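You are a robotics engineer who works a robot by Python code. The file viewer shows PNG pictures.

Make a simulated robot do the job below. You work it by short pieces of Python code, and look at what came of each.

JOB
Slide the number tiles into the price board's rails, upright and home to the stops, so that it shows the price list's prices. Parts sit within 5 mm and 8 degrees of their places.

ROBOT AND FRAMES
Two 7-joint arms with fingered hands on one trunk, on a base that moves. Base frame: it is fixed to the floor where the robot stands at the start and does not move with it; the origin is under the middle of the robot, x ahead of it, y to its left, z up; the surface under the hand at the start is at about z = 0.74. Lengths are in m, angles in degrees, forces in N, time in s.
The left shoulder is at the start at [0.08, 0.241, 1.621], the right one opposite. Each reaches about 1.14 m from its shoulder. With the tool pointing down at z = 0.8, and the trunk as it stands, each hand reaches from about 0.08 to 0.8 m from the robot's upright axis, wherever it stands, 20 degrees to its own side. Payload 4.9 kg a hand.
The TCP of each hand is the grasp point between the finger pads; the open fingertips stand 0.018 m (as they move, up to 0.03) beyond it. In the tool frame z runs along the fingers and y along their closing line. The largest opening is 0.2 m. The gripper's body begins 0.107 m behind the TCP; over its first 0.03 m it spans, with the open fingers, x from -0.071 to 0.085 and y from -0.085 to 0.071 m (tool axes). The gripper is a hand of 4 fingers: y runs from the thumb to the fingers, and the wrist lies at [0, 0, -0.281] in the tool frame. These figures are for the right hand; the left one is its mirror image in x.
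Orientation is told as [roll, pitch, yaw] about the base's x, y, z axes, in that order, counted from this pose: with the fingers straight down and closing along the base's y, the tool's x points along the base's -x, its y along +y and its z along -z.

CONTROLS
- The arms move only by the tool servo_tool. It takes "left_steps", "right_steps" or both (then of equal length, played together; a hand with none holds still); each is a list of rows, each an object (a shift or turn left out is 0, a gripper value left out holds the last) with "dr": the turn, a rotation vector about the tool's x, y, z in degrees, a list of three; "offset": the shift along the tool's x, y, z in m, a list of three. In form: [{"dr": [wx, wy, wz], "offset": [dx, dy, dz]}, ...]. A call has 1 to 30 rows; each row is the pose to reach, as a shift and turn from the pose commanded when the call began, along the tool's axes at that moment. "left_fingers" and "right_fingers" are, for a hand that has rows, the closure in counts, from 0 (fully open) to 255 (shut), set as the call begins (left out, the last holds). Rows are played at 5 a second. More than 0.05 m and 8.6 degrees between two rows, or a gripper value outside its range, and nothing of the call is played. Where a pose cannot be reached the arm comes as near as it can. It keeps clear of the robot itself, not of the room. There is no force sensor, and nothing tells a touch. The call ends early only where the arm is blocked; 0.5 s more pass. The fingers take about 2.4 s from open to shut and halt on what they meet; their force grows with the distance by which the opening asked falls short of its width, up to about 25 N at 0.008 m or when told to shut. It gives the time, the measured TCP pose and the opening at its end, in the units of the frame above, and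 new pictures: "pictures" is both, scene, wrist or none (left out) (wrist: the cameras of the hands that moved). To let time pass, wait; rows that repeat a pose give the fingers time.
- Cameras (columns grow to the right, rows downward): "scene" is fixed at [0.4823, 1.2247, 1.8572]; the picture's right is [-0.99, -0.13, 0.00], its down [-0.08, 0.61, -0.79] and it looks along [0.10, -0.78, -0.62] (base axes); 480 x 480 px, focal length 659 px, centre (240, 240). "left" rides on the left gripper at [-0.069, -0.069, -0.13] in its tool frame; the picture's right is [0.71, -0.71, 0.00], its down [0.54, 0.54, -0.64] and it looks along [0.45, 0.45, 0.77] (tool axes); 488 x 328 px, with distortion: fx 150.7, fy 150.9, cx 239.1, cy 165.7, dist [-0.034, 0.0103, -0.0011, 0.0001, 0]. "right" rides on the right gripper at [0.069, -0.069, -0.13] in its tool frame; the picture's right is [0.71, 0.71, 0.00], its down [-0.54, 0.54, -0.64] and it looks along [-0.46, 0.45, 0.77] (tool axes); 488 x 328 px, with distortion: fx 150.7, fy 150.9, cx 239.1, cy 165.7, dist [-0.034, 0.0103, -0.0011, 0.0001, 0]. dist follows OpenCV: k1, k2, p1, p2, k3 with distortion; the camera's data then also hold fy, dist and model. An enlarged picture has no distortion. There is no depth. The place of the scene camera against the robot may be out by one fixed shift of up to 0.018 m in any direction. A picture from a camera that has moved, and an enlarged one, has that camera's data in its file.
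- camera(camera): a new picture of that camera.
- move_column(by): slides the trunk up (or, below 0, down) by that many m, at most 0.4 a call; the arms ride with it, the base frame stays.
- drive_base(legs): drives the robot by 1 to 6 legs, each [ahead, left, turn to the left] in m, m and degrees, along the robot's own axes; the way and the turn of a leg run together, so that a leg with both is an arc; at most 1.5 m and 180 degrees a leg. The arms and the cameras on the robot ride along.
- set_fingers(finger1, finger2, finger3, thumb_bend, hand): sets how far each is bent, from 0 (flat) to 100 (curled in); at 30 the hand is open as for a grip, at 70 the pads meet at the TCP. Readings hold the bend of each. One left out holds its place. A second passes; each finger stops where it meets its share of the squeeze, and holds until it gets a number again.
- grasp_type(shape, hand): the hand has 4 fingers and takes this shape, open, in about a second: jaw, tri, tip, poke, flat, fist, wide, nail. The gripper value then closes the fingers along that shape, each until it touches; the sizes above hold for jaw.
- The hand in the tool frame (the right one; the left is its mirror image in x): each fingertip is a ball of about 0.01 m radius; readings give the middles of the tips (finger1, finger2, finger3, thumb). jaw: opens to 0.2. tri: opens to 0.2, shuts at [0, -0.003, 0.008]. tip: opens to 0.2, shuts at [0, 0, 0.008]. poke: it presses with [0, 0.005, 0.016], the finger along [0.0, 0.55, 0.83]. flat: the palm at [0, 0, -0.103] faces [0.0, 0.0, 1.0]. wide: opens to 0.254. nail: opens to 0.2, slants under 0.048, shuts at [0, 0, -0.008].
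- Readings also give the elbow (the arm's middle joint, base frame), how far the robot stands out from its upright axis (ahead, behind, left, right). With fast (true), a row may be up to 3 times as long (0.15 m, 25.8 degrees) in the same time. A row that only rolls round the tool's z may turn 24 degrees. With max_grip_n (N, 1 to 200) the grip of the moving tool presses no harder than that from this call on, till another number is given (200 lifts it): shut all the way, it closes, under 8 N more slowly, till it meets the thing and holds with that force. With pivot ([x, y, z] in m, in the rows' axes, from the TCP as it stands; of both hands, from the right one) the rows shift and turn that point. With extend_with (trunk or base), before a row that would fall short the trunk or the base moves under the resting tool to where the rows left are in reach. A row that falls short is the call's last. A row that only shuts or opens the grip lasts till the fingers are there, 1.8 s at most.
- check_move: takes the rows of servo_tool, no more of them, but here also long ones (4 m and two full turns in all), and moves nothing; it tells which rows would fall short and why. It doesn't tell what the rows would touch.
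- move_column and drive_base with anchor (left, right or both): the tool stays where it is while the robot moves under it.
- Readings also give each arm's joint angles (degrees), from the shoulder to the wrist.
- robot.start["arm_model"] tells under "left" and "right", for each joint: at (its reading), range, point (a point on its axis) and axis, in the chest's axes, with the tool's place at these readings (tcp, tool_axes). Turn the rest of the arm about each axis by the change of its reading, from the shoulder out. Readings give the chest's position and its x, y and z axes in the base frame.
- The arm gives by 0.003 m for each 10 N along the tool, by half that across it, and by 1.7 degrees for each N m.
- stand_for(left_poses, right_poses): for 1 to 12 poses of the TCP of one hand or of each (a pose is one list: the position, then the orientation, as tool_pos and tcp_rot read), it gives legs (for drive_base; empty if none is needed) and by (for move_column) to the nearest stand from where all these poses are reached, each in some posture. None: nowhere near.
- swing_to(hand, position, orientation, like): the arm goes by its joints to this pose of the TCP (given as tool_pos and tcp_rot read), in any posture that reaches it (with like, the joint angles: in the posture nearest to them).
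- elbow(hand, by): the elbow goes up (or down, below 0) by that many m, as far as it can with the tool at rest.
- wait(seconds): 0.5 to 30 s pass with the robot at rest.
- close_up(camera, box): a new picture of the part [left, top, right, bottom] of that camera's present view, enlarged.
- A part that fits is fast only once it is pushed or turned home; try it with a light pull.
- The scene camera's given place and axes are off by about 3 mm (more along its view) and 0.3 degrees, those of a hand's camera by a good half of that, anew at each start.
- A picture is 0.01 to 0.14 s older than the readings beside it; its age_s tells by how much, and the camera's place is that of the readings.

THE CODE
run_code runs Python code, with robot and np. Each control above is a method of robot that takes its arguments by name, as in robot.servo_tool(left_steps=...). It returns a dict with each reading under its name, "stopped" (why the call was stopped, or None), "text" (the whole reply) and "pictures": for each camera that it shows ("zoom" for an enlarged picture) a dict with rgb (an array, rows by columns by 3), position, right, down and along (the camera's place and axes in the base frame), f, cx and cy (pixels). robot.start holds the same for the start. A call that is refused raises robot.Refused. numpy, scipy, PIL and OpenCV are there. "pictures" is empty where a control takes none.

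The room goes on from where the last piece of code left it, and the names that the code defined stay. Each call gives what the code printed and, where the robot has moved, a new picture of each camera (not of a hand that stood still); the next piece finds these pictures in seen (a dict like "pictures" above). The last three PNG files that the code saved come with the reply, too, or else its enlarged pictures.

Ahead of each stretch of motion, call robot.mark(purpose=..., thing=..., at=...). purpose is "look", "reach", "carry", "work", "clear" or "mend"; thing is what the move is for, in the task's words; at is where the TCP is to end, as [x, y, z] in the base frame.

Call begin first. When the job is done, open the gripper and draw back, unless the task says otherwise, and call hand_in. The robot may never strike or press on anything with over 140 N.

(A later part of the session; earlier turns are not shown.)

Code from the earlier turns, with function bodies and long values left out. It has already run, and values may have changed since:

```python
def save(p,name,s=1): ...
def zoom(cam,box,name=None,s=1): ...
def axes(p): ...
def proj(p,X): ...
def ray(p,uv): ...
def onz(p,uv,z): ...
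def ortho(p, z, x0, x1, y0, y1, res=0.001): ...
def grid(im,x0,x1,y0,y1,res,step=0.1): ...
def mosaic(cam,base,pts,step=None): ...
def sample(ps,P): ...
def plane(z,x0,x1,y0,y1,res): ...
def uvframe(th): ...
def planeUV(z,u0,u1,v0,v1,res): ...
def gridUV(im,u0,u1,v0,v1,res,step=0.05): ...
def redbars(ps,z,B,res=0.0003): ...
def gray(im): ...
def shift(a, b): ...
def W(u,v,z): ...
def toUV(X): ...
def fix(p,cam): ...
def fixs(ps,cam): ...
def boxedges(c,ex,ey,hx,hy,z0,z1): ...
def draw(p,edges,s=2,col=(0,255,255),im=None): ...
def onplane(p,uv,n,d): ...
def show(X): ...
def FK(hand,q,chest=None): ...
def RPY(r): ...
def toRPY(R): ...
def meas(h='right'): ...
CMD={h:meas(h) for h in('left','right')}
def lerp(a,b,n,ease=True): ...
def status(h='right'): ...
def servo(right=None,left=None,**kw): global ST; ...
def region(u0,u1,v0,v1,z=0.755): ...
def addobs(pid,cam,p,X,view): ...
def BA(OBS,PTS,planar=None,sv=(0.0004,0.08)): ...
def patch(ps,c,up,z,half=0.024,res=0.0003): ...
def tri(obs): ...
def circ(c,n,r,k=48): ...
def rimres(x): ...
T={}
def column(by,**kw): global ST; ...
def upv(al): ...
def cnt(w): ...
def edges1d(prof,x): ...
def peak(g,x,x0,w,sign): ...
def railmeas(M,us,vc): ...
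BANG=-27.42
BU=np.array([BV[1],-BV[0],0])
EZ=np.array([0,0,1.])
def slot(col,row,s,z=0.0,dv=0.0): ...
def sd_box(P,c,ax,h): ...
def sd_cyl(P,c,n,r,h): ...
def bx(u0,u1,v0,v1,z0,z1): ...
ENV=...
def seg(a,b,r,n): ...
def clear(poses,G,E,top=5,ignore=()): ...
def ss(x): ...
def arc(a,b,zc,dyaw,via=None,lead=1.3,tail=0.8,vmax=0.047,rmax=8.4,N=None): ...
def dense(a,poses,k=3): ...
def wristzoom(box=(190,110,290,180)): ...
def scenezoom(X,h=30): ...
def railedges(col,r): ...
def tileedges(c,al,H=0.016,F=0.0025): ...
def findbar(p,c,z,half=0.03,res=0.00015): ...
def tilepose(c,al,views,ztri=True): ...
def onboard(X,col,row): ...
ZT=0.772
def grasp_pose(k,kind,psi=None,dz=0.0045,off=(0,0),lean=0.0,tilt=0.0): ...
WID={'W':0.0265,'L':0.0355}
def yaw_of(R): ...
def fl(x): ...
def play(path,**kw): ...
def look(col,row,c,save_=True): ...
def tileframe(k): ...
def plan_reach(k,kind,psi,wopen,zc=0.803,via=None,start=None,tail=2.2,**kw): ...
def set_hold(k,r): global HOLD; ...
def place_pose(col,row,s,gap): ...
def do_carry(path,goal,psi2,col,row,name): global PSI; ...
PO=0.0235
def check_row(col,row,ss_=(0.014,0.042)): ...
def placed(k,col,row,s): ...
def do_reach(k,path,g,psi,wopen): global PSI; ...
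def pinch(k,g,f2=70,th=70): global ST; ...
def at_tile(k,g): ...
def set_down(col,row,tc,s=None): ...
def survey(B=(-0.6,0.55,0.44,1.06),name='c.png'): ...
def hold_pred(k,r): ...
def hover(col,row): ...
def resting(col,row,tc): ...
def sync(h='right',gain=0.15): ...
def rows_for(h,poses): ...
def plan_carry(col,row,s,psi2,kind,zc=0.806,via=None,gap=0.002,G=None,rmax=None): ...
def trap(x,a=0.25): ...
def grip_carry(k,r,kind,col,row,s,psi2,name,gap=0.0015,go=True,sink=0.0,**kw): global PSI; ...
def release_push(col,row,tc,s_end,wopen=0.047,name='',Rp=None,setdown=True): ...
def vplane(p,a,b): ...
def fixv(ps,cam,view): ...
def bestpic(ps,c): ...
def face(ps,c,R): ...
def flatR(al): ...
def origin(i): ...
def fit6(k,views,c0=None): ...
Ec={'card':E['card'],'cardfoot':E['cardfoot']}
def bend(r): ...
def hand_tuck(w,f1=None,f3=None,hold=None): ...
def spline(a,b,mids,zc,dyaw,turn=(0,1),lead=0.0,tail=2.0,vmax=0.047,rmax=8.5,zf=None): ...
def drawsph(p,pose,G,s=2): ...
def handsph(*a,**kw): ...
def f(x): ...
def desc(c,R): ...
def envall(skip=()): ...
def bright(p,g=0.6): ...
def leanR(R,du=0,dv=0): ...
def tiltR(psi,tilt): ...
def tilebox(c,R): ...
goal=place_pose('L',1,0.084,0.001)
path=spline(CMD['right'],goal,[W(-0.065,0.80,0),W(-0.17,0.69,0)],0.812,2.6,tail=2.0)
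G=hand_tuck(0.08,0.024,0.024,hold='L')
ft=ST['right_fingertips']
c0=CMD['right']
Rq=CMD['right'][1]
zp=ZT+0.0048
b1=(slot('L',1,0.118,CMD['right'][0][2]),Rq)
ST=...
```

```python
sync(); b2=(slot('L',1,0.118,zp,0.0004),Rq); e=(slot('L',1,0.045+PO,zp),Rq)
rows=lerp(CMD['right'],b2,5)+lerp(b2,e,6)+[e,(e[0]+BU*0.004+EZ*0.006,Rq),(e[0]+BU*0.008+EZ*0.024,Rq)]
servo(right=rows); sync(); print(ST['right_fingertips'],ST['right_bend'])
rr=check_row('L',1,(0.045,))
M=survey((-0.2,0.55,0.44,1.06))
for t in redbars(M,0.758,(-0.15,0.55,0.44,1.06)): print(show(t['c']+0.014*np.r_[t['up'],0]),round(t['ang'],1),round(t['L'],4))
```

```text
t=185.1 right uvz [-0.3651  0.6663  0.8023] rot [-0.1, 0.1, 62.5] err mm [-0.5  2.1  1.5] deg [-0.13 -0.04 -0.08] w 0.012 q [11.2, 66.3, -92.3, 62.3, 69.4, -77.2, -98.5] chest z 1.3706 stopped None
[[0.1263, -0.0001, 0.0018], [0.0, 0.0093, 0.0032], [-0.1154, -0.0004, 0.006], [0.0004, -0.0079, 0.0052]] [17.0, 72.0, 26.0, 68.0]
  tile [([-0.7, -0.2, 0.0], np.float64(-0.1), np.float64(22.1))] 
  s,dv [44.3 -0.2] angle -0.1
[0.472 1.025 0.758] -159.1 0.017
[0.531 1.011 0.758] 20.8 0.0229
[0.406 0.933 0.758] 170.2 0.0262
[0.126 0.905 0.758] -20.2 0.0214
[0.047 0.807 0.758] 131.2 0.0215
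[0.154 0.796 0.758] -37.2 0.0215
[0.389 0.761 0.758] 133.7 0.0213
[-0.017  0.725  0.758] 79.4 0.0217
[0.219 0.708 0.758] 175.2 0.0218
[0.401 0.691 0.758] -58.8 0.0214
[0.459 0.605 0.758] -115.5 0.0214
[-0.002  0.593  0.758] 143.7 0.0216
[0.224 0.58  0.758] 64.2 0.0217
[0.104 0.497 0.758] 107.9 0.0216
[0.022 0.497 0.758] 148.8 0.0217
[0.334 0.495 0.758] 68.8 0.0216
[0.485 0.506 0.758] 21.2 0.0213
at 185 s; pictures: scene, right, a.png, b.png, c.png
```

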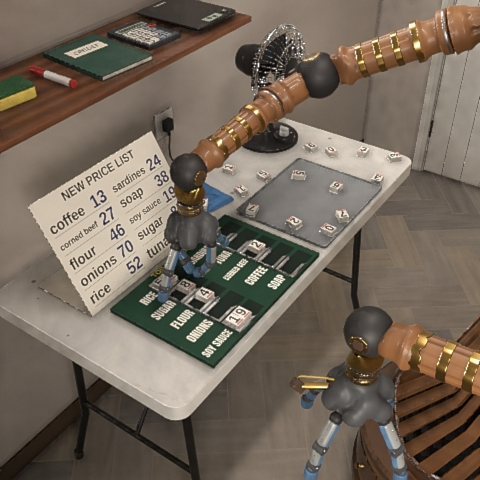

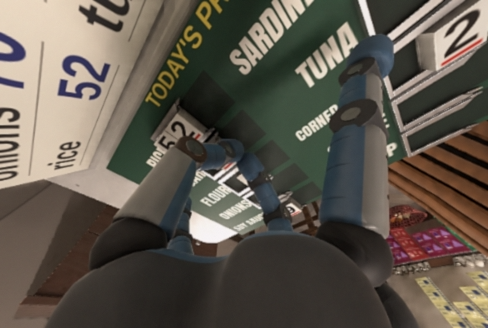

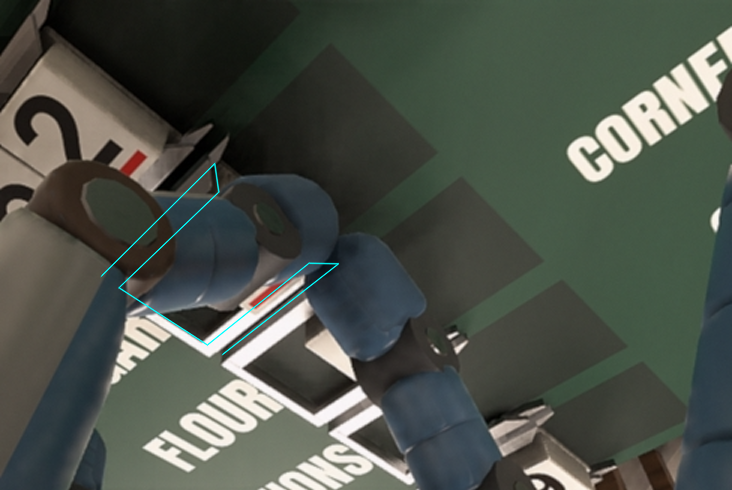

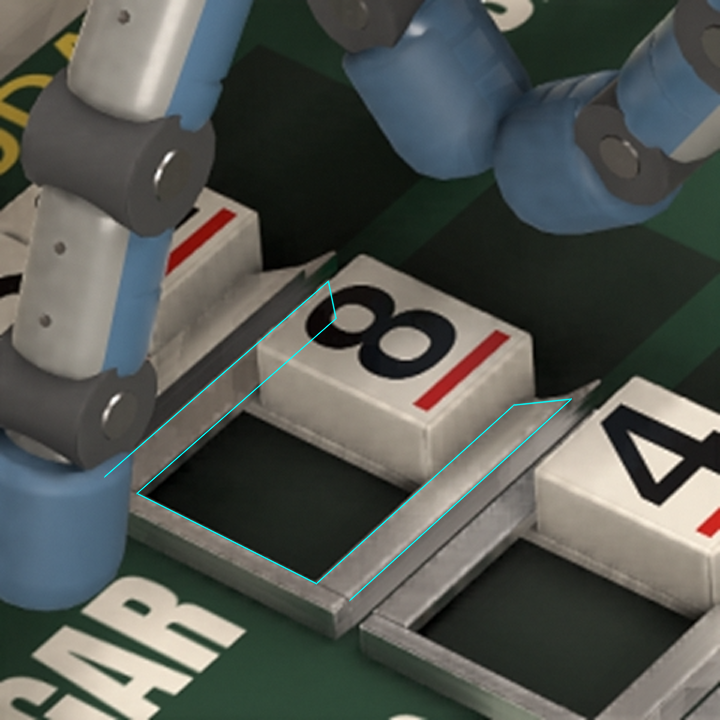

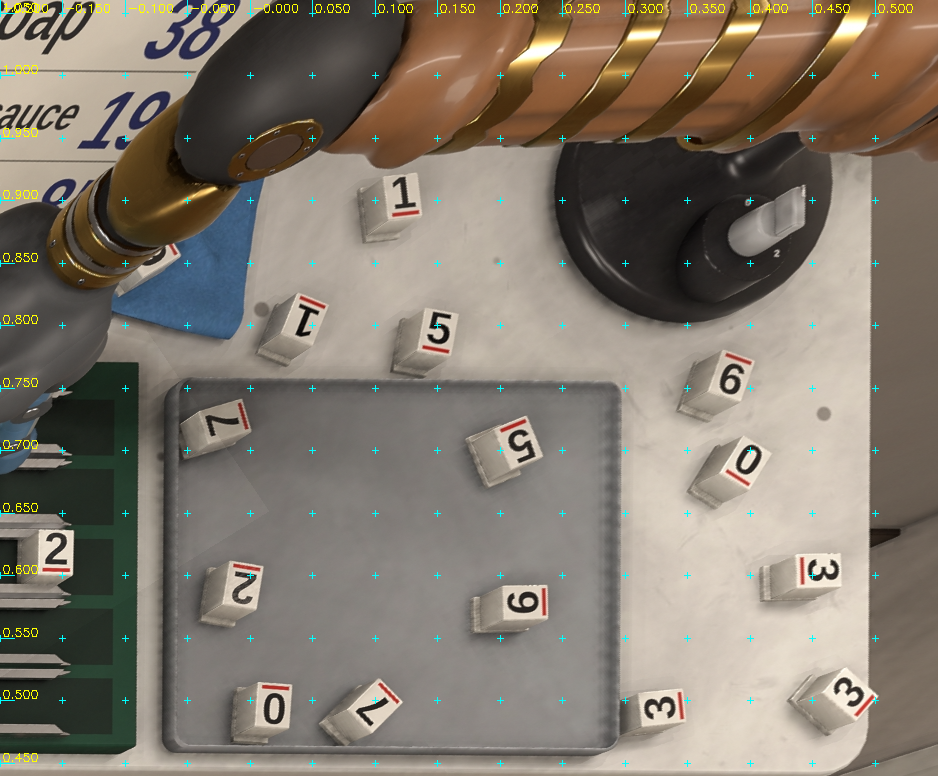

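```python
import inspect
placed(0,'L',1,0.0443)
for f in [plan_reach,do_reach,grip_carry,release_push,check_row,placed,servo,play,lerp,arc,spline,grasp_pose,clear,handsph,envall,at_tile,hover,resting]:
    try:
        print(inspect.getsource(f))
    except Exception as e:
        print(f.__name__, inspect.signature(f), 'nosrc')
```

```text
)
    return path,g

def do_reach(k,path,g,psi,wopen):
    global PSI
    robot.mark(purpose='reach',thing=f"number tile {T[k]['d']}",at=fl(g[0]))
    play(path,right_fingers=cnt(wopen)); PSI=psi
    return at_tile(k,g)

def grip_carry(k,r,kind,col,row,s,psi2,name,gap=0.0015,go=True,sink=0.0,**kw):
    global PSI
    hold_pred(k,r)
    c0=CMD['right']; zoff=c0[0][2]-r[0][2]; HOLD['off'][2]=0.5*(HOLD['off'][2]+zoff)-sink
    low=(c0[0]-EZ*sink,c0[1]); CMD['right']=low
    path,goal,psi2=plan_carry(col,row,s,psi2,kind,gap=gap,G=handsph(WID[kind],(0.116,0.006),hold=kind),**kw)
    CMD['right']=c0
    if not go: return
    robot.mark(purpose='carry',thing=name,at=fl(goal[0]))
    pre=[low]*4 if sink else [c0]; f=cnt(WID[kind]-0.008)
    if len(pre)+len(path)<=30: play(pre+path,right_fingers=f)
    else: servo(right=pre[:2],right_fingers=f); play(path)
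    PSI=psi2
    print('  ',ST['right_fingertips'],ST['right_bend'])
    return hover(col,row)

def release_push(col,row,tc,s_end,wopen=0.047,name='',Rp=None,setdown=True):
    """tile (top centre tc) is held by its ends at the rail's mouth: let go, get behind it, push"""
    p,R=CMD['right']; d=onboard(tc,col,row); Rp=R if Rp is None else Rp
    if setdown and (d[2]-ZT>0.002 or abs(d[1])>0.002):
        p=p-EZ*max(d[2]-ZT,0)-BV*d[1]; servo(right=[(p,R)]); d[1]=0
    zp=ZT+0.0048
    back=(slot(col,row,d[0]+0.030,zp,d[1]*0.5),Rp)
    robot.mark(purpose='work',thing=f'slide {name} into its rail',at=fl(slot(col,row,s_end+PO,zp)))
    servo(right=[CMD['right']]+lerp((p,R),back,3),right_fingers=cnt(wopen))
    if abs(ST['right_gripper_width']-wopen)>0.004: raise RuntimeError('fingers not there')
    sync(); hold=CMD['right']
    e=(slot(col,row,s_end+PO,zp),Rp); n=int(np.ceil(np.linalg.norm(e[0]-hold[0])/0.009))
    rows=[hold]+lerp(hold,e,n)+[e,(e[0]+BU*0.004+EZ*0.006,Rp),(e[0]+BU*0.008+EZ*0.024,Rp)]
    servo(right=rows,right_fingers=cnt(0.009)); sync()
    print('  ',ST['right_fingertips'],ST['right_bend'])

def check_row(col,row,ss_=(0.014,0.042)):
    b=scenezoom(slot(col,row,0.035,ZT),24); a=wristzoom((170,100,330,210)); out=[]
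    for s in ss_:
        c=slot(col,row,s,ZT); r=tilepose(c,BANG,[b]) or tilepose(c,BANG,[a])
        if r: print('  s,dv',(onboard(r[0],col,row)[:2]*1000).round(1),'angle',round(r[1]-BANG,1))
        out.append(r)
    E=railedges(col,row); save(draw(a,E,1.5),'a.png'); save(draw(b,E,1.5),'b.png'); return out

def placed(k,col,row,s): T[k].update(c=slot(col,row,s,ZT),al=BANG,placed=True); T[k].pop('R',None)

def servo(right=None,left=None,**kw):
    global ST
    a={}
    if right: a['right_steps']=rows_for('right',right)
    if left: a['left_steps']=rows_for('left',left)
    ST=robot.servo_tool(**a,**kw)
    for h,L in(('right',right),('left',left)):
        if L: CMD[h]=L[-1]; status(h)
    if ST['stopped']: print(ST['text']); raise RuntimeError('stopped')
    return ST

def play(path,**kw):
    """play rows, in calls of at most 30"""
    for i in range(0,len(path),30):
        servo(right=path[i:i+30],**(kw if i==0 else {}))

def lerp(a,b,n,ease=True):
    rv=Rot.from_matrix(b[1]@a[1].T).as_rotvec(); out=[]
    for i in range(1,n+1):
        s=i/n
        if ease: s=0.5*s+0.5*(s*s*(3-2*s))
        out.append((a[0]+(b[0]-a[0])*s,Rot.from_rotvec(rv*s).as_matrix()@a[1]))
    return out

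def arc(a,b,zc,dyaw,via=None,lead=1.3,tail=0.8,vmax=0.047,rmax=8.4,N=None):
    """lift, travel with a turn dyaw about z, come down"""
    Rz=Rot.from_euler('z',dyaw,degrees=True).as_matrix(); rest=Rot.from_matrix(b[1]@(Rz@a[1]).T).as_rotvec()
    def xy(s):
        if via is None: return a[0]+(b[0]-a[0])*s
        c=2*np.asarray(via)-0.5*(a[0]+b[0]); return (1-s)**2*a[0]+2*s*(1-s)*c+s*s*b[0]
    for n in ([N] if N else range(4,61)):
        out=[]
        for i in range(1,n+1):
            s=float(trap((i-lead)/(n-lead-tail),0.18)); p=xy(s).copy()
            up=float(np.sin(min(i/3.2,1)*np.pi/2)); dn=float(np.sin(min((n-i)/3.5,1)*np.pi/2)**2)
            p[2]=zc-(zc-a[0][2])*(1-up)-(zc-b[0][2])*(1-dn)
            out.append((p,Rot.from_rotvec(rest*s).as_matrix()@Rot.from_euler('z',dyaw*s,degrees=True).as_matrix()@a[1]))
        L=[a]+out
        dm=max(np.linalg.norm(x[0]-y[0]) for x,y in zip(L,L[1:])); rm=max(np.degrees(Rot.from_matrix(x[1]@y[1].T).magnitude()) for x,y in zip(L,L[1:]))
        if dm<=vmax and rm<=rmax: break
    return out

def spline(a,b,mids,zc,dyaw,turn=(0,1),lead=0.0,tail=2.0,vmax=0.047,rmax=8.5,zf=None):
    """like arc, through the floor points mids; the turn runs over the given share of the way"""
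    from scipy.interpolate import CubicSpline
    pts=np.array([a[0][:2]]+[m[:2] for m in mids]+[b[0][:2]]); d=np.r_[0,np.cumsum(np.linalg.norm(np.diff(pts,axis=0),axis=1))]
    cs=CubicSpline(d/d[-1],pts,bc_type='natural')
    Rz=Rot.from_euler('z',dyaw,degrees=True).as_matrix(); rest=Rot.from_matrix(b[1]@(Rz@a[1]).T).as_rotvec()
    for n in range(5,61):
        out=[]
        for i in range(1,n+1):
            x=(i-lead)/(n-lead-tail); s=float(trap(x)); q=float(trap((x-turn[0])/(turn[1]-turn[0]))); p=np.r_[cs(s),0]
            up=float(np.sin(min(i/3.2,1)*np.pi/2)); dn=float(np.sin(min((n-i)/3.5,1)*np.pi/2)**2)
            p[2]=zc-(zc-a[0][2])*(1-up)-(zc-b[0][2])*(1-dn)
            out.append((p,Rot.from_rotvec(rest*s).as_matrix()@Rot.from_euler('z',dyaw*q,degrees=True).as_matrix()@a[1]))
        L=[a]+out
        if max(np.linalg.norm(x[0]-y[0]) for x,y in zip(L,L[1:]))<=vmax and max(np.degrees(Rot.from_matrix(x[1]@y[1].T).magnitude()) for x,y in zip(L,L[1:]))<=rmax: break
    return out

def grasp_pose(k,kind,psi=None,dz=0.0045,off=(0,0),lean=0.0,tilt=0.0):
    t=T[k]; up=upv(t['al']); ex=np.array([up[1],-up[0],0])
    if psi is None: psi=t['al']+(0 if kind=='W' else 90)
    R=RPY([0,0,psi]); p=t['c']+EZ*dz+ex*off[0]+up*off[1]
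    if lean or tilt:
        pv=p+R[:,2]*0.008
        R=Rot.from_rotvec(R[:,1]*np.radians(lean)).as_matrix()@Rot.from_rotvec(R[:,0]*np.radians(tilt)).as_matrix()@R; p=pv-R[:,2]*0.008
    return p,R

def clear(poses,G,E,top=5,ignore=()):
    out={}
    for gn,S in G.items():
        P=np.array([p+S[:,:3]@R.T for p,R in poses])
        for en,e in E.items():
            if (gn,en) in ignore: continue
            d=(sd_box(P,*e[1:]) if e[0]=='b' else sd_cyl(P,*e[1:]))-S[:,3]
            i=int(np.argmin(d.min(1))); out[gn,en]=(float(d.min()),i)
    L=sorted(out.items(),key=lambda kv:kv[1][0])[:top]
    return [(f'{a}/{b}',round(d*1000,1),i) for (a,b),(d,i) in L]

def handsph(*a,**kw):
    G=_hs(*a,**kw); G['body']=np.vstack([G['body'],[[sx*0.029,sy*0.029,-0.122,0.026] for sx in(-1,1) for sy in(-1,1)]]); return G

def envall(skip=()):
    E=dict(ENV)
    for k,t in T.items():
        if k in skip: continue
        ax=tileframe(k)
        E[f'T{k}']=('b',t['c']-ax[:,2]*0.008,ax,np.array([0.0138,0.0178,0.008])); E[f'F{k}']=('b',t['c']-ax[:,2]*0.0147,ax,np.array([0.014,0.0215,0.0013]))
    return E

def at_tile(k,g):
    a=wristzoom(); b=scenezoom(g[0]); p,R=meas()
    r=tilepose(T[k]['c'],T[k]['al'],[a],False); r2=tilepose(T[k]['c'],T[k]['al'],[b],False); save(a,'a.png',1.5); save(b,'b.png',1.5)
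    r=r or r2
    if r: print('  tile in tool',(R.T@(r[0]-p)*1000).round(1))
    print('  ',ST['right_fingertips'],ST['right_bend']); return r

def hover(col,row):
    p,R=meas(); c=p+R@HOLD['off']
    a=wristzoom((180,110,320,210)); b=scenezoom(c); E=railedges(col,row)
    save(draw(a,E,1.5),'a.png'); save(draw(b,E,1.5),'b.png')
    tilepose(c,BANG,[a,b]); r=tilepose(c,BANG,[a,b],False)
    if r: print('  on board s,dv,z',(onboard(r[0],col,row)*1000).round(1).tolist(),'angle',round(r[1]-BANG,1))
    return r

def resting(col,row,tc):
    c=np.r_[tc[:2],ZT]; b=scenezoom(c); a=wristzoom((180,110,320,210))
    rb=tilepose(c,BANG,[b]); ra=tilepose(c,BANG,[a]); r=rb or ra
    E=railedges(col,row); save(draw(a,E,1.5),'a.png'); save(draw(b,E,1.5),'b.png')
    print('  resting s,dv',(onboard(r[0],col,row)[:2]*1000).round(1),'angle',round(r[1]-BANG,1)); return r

at 185 s; pictures: none, as the robot has not moved
```

```python
print(WID,PO,list(ENV))
sc=robot.camera(camera='scene')['pictures']['scene']; save(sc,'a.png',2)
```

```text
{'W': 0.0265, 'L': 0.0355} 0.0235 ['table', 'board', 'tray', 'rimL', 'rimR', 'rimF', 'rimB', 'cloth', 'wall', 'shelf', 'cardfoot', 'fanbase', 'fanbase2', 'knob', 'pole', 'cage', 'motor', 'cord', 'card', 'lipL0-1', 'wallL0-1', 'lipL01', 'wallL01', 'stopL0', 'lipL1-1', 'wallL1-1', 'lipL11', 'wallL11', 'stopL1', 'lipL2-1', 'wallL2-1', 'lipL21', 'wallL21', 'stopL2', 'lipL3-1', 'wallL3-1', 'lipL31', 'wallL31', 'stopL3', 'lipL4-1', 'wallL4-1', 'lipL41', 'wallL41', 'stopL4', 'lipR0-1', 'wallR0-1', 'lipR01', 'wallR01', 'stopR0', 'lipR1-1', 'wallR1-1', 'lipR11', 'wallR11', 'stopR1', 'lipR2-1', 'wallR2-1', 'lipR21', 'wallR21', 'stopR2', 'lipR3-1', 'wallR3-1', 'lipR31', 'wallR31', 'stopR3', 'lipR4-1', 'wallR4-1', 'lipR41', 'wallR41', 'stopR4']
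at 185 s; pictures: a.png
```

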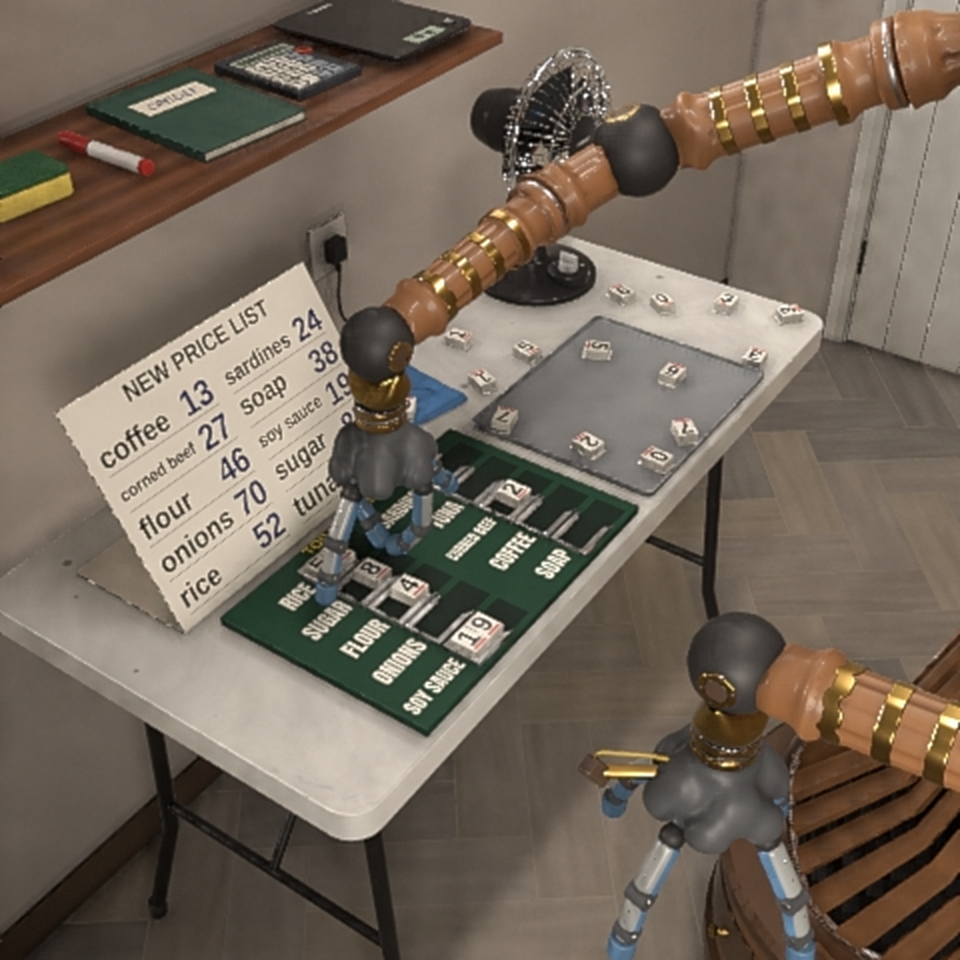

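```python
print(ST['right_joints'] if 'right_joints' in ST else [k for k in ST])
b=scenezoom(T[14]['c']); r=tilepose(T[14]['c'],T[14]['al'],[b],False); save(b,'b.png')
path,g=plan_reach(14,'L',T[14]['al']-90,0.047,zc=0.808,dz=0.005)
```

```text
['stopped', 'text', 'time', 'left_tool_pos', 'left_tcp_rot', 'left_gripper_width', 'left_shape', 'left_bend', 'left_fingertips', 'left_joint angles', 'left_elbow', 'right_tool_pos', 'right_tcp_rot', 'right_gripper_width', 'right_shape', 'right_bend', 'right_fingertips', 'right_joint angles', 'right_elbow', "right joints allow a turn about the tool's z of", 'trunk travel left (down, up)', 'robot x, y, heading', 'stands out', 'chest position', 'chest axes', 'pictures']
  tile [([-0.2, -0.1, 0.0], np.float64(0.1), np.float64(22.1))] 
rows 17 turn 23 [('f2tip/tray', 3.3, 50), ('thtip/tray', 3.3, 50), ('f2tip/T14', 5.7, 49), ('thtip/T14', 5.7, 49), ('f2tip/F14', 5.9, 50), ('thtip/F14', 5.9, 50), ('f2tip/table', 7.3, 50)]
every row is in reach
at 185 s; pictures: scene, b.png
```

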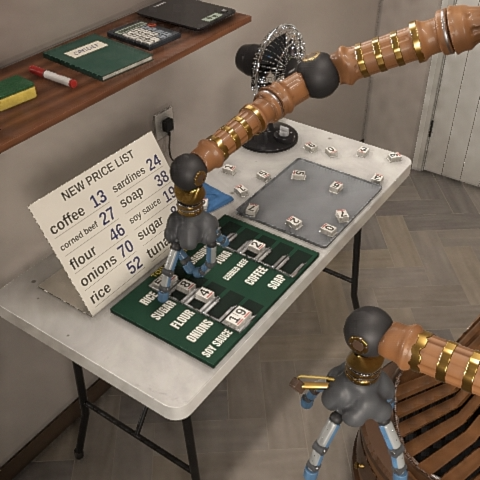

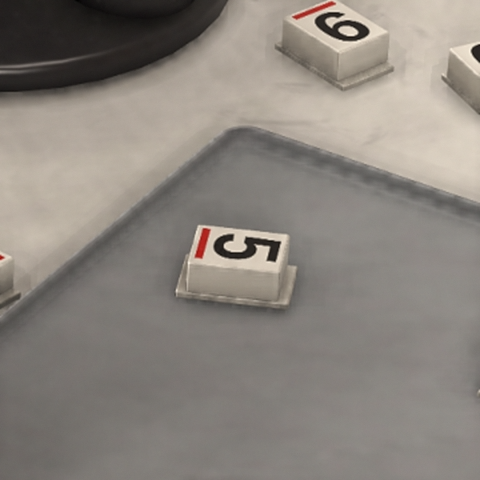

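```python
print(clear([g],handsph(WID['L'],(0.116,0.006)),envall([14]),6))
psi=T[14]['al']-90
r=do_reach(14,path,g,psi,0.047)
grip_carry(14,r,'L','L',1,0.085,psi-(T[14]['al']-BANG),'number tile 5',zc=0.812,gap=0.0,go=False)
print(ST['right_joint angles'])
```

```text
[('f2tip/tray', 3.3, 0), ('thtip/tray', 3.3, 0), ('f3/tray', 4.8, 0), ('f2tip/table', 7.3, 0), ('thtip/table', 7.3, 0), ('f1/rimR', 7.8, 0)]
t=189.5 right uvz [0.2189 0.7065 0.7657] rot [0.2, 0.1, 84.9] err mm [-1.3 -3.   0.4] deg [-0.08  0.21 -0.27] w 0.0464 q [80.8, 74.2, -118.6, 100.0, 67.5, -66.1, -146.7] chest z 1.3712 stopped None
  tile [([0.1, -0.6, 0.0], np.float64(0.0), np.float64(22.1))] 
  tile in tool [-3.3 -0.4  5.4]
   [[0.1462, 0.0002, -0.0123], [-0.0004, 0.0324, 0.0084], [-0.1455, 0.0007, -0.0127], [0.0001, -0.0328, 0.0078]] [0.0, 61.0, 0.0, 61.0]
rows 31 turn -203 [('held/board', 2.5, 89), ('f2tip/board', 4.0, 89), ('thtip/board', 4.0, 89), ('held/wallL1-1', 4.1, 89), ('held/wallL11', 4.5, 89), ('f1/board', 5.5, 89), ('f3/board', 5.5, 89), ('f2tip/wallL11', 9.1, 89)]
every row is in reach
[80.8, 74.2, -118.6, 100.0, 67.5, -66.1, -146.7]
at 190 s; pictures: scene, right, a.png, b.png
```

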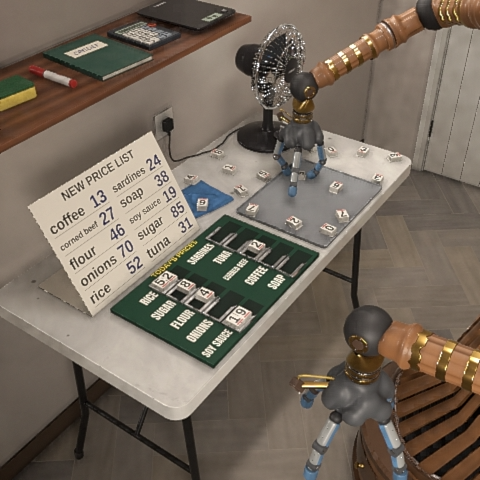

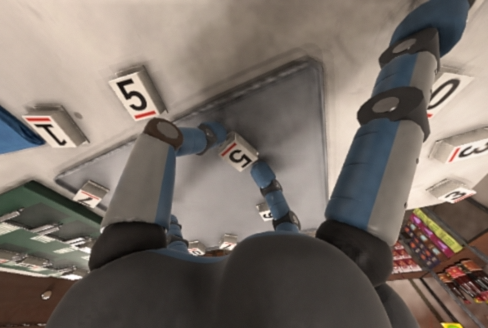

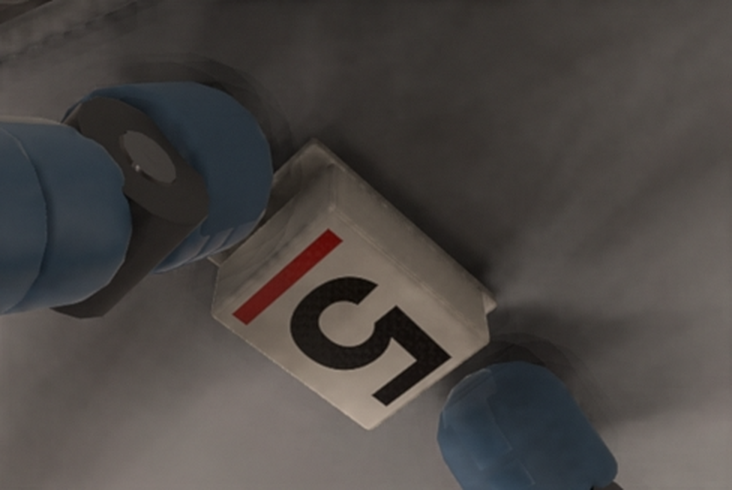

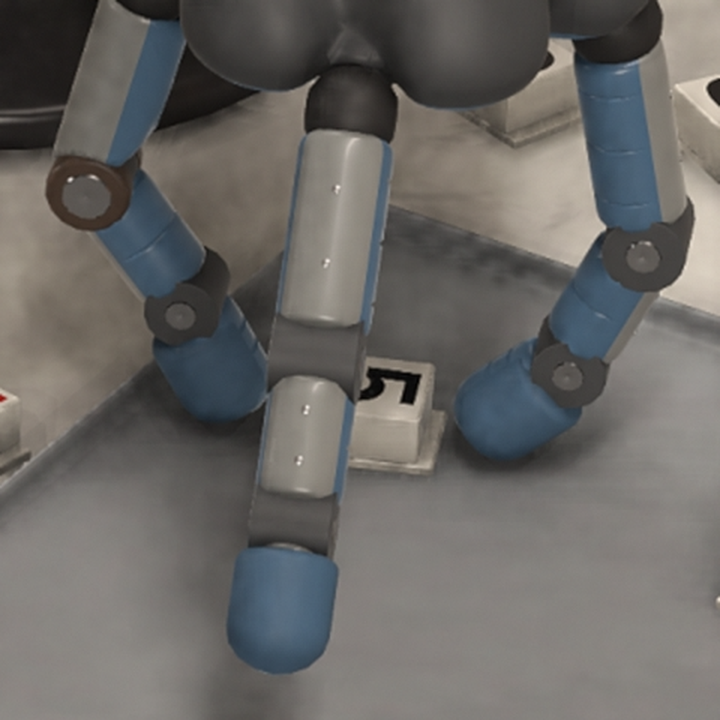

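```python
rh=grip_carry(14,r,'L','L',1,0.085,psi-(T[14]['al']-BANG),'number tile 5',zc=0.812,gap=0.0,go=True)
```

```text
rows 31 turn -203 [('held/board', 2.5, 89), ('f2tip/board', 4.0, 89), ('thtip/board', 4.0, 89), ('held/wallL1-1', 4.1, 89), ('held/wallL11', 4.5, 89), ('f1/board', 5.5, 89), ('f3/board', 5.5, 89), ('f2tip/wallL11', 9.1, 89)]
every row is in reach
t=190.8 right uvz [0.2189 0.7065 0.7656] rot [0.2, 0.1, 84.9] err mm [-1.3 -3.   0.3] deg [-0.08  0.21 -0.27] w 0.0328 q [80.8, 74.2, -118.6, 100.0, 67.5, -66.1, -146.7] chest z 1.3712 stopped None
t=197.8 right uvz [-0.3602  0.6672  0.783 ] rot [0.5, -0.1, -117.2] err mm [ 0.7  1.8 -0.8] deg [-0.32 -0.4   0.22] w 0.034 q [8.0, 50.7, -65.1, 61.5, 44.1, -88.8, 72.1] chest z 1.3706 stopped None
t=198.3 right uvz [-0.3576  0.6671  0.7768] rot [0.4, -0.1, -117.2] err mm [-0.6 -0.4 -0.4] deg [-0.27 -0.31  0.22] w 0.034 q [7.9, 50.4, -65.1, 61.0, 43.9, -88.2, 71.8] chest z 1.3706 stopped None
   [[0.1164, 0.0002, 0.0062], [-0.0009, 0.0262, 0.0083], [-0.1158, -0.0005, 0.0061], [0.0004, -0.0247, 0.0076]] [26.0, 64.0, 26.0, 63.0]
  tile [([-0.4, 0.9, -1.6], np.float64(0.0), np.float64(21.9)), ([0.1, 0.1, -1.6], np.float64(0.7), np.float64(21.4))] z 0.7700 res [np.float64(1.6), np.float64(1.8)]
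  tile [([-1.3, 0.2, 0.0], np.float64(0.0), np.float64(21.9)), ([-1.3, -1.1, 0.0], np.float64(0.7), np.float64(21.4))] 
  on board s,dv,z [84.3, -0.7, 771.6] angle 0.3
at 198 s; pictures: scene, right, a.png, b.png
```

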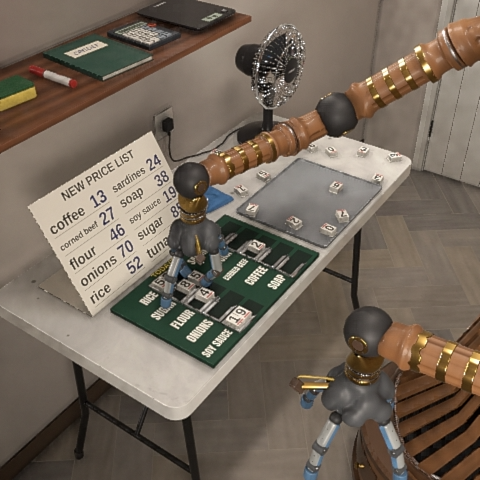

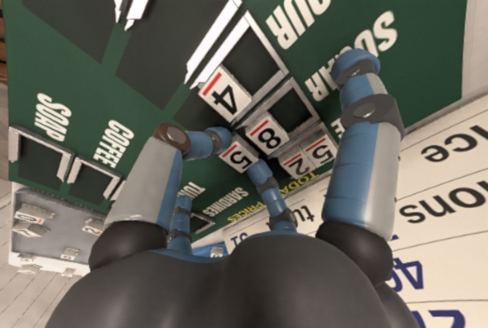

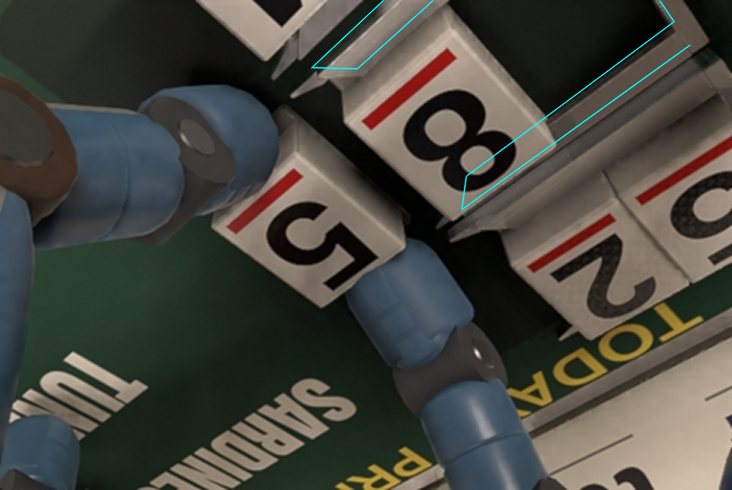

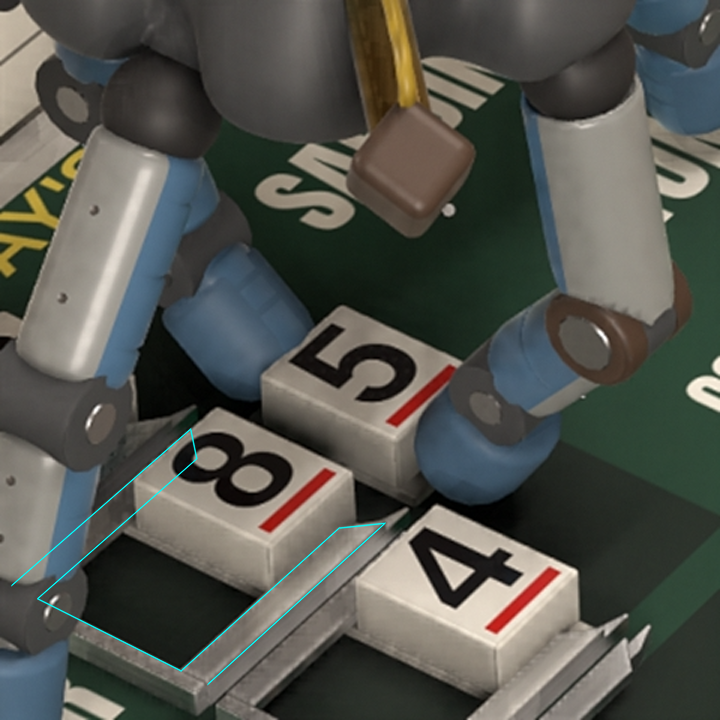

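```python
release_push('L',1,rh[0],0.0402,name='number tile 5')
o=check_row('L',1)
```

```text
t=200.4 right uvz [-0.3256  0.6668  0.7766] rot [0.0, -0.2, -117.2] err mm [-0.2  0.1 -0.2] deg [-0.18  0.09  0.22] w 0.0471 q [13.0, 47.9, -66.1, 66.8, 42.4, -90.7, 71.4] chest z 1.3706 stopped None
t=203.9 right uvz [-0.369   0.6674  0.7999] rot [0.1, -0.2, -117.2] err mm [ 0.   0.9 -0.9] deg [-0.22  0.    0.22] w 0.0088 q [6.9, 52.2, -64.3, 61.2, 45.0, -90.3, 72.5] chest z 1.3708 stopped None
   [[0.1442, -0.0002, -0.0112], [0.0004, 0.0146, 0.0079], [-0.145, 0.0002, -0.0131], [-0.0001, -0.0143, 0.0075]] [0.0, 68.0, 0.0, 68.0]
  tile [([0.3, -0.2, 0.0], np.float64(-0.1), np.float64(22.0))] 
  s,dv [14.3 -0.2] angle -0.1
  tile [([0.3, -0.2, 0.0], np.float64(-0.0), np.float64(22.1))] 
  s,dv [42.3 -0.2] angle -0.0
at 204 s; pictures: scene, right, a.png, b.png
```

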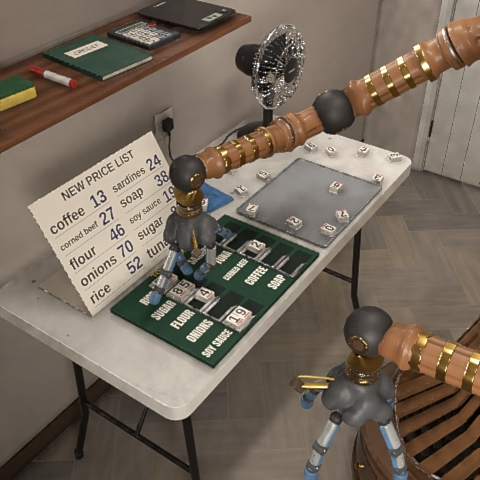

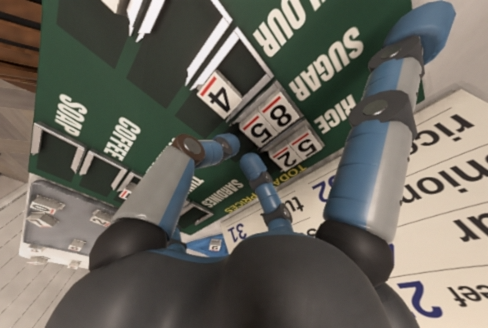

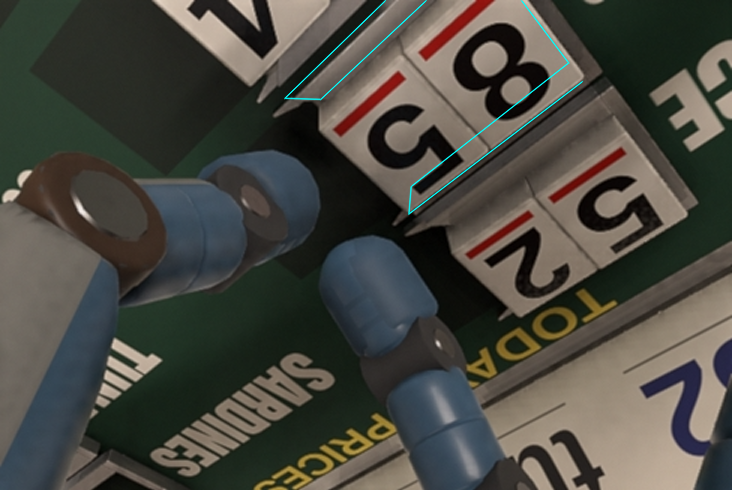

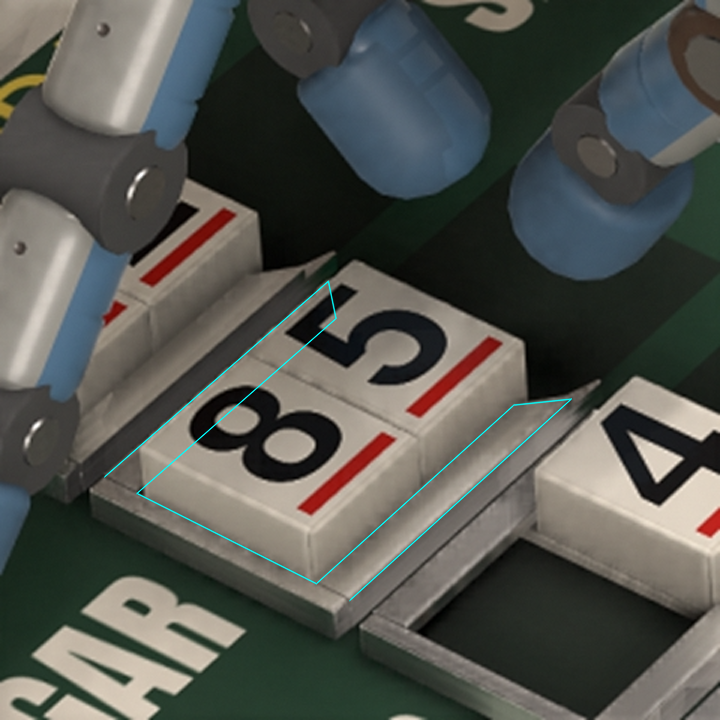

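```python
placed(0,'L',1,0.014); placed(14,'L',1,0.042)
k=15
b=scenezoom(T[k]['c']); r=tilepose(T[k]['c'],T[k]['al'],[b],False); save(b,'b.png')
psi=T[k]['al']-90
path,g=plan_reach(k,'L',psi,0.047,zc=0.808,dz=0.005)
print(clear([g],handsph(WID['L'],(0.116,0.006)),envall([k]),6))
M=survey()
```

```text
tile [([-0.1, 0.1, 0.0], np.float64(-0.0), np.float64(22.0))] 
rows 17 turn 92 [('f2tip/tray', 3.3, 50), ('thtip/tray', 3.3, 50), ('f2tip/T15', 5.7, 49), ('thtip/T15', 5.7, 49), ('f2tip/F15', 5.9, 50), ('thtip/F15', 5.9, 50), ('f2tip/table', 7.3, 50)]
every row is in reach
[('f1/rimF', 0.8, 0), ('f2tip/tray', 3.3, 0), ('thtip/tray', 3.3, 0), ('f3/tray', 4.8, 0), ('f1/tray', 6.8, 0), ('f2tip/table', 7.3, 0)]
at 204 s; pictures: scene, b.png, c.png
```

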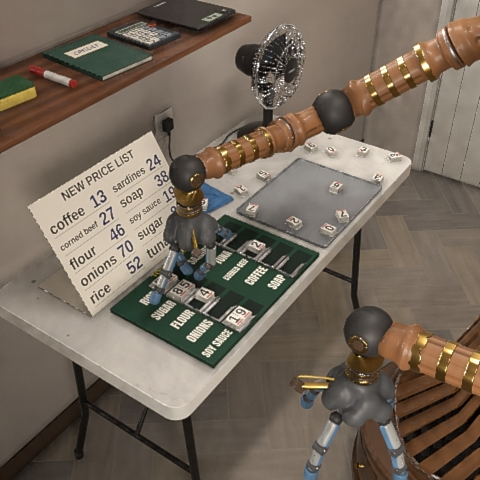

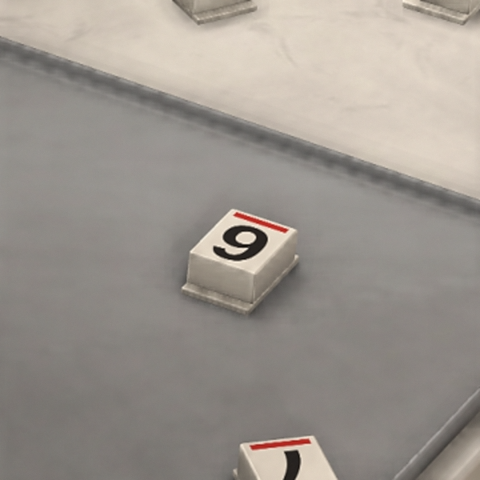

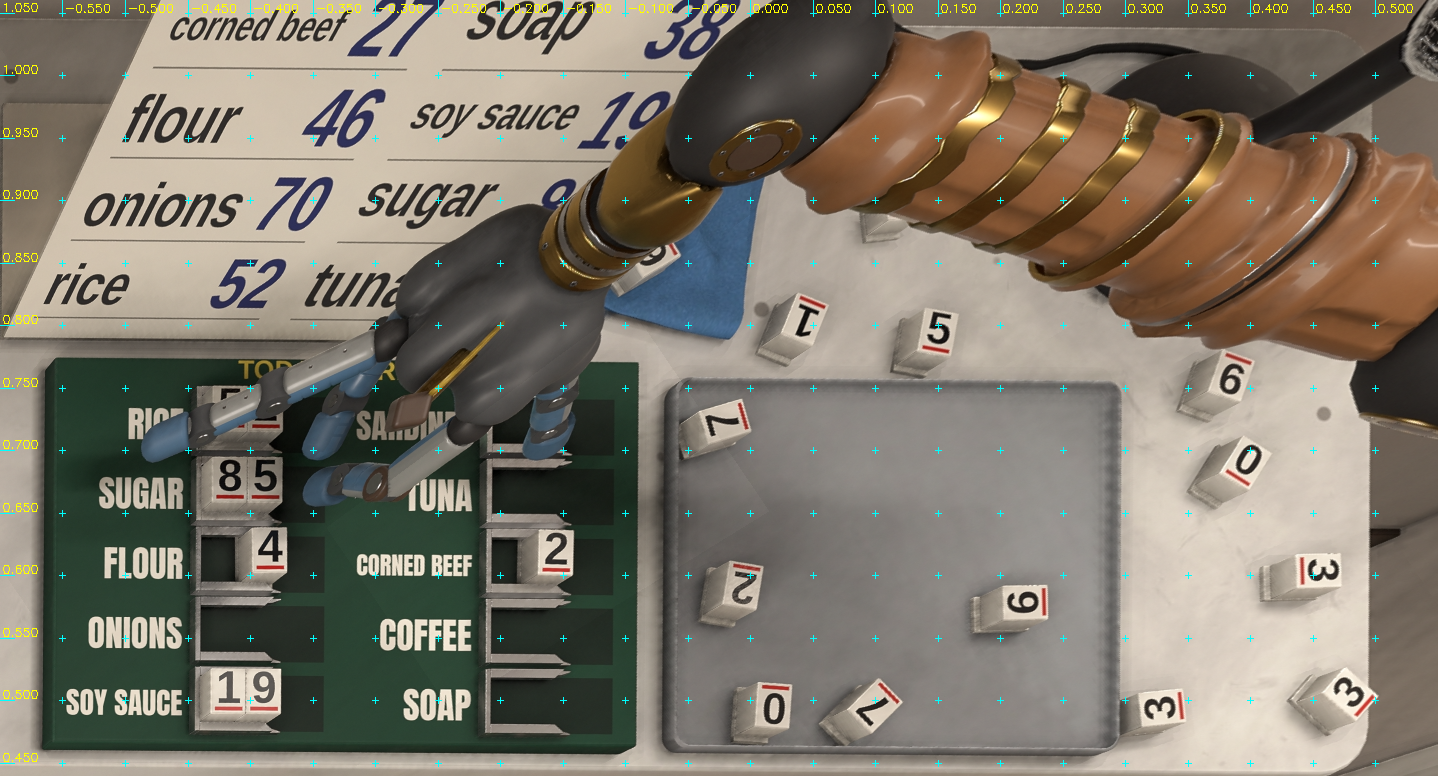

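```python
r=do_reach(k,path,g,psi,0.047)
grip_carry(k,r,'L','L',2,0.086,psi-(T[k]['al']-BANG),'number tile 6',zc=0.812,gap=0.0,go=False)
M=survey((-0.25,0.25,0.72,1.06))
```

```text
t=208.1 right uvz [0.2218 0.5799 0.7663] rot [-0.1, -0.2, -25.9] err mm [ 1.3 -1.7  1. ] deg [-0.18 -0.14 -0.1 ] w 0.0459 q [97.8, 66.0, -122.1, 118.2, 52.5, -76.3, -32.1] chest z 1.3721 stopped None
  tile [([-1.8, -0.1, 0.0], np.float64(0.1), np.float64(21.9))] 
  tile [([-0.1, 0.1, 0.0], np.float64(-0.1), np.float64(21.9))] 
  tile in tool [1.9 2.8 6. ]
   [[0.1442, -0.0002, -0.0112], [0.0008, 0.0335, 0.0085], [-0.1457, 0.0002, -0.0129], [0.0003, -0.0332, 0.008]] [0.0, 61.0, 0.0, 61.0]
rows 18 turn -92 [('held/board', 2.8, 50), ('f2tip/board', 4.3, 50), ('thtip/board', 4.3, 50), ('f1/board', 5.8, 50), ('f3/board', 5.8, 50), ('held/wallL2-1', 9.5, 50), ('held/wallL21', 9.8, 50), ('f1/stopL2', 13.4, 50)]
every row is in reach
at 208 s; pictures: scene, right, a.png, b.png, c.png
```

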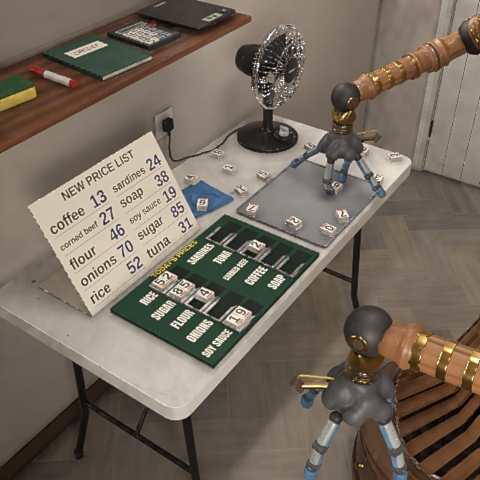

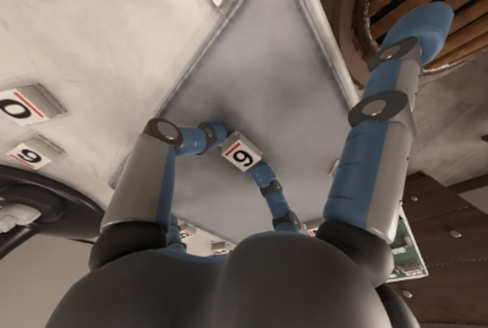

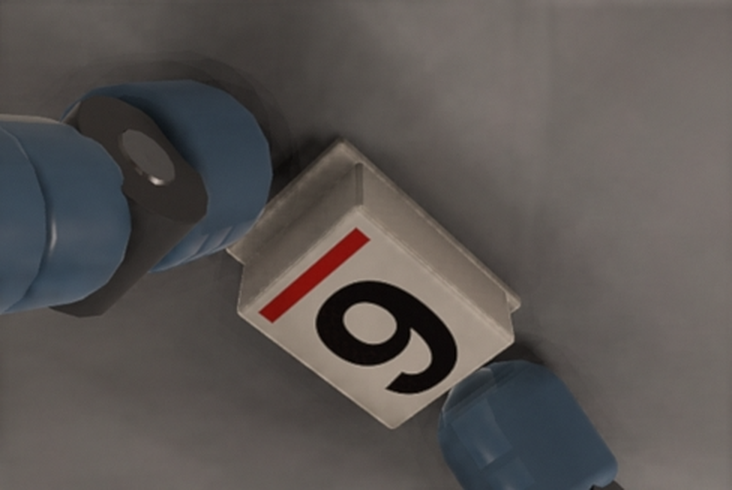

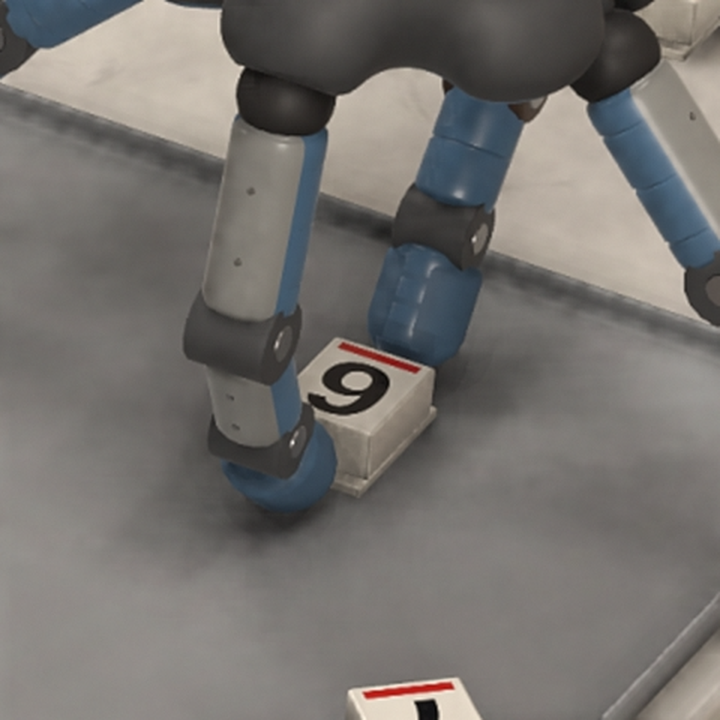

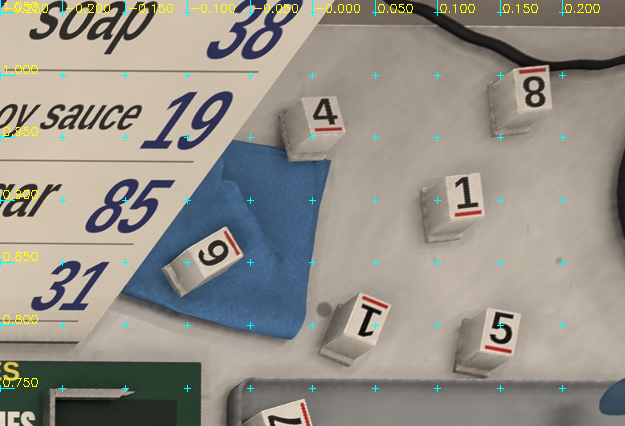

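```python
for kk in (1,4,6,11,13):
    print(kk,T[kk]['d'],show(T[kk]['c']),round(T[kk]['al'],1),'R' in T[kk])
b4=scenezoom(T[4]['c'],24); save(b4,'a.png',1.5); b1=scenezoom(W(-0.06,0.87,0.75),40); save(b1,'b.png',2)
```

```text
1 6 [-0.078  0.851  0.761] 98.7 False
4 4 [0.007 0.967 0.759] -26.6 True
6 1 [0.05  0.808 0.756] 131.1 False
11 1 [0.128 0.907 0.756] -20.3 False
13 8 [0.183 0.994 0.756] 158.4 False
at 208 s; pictures: a.png, b.png
```

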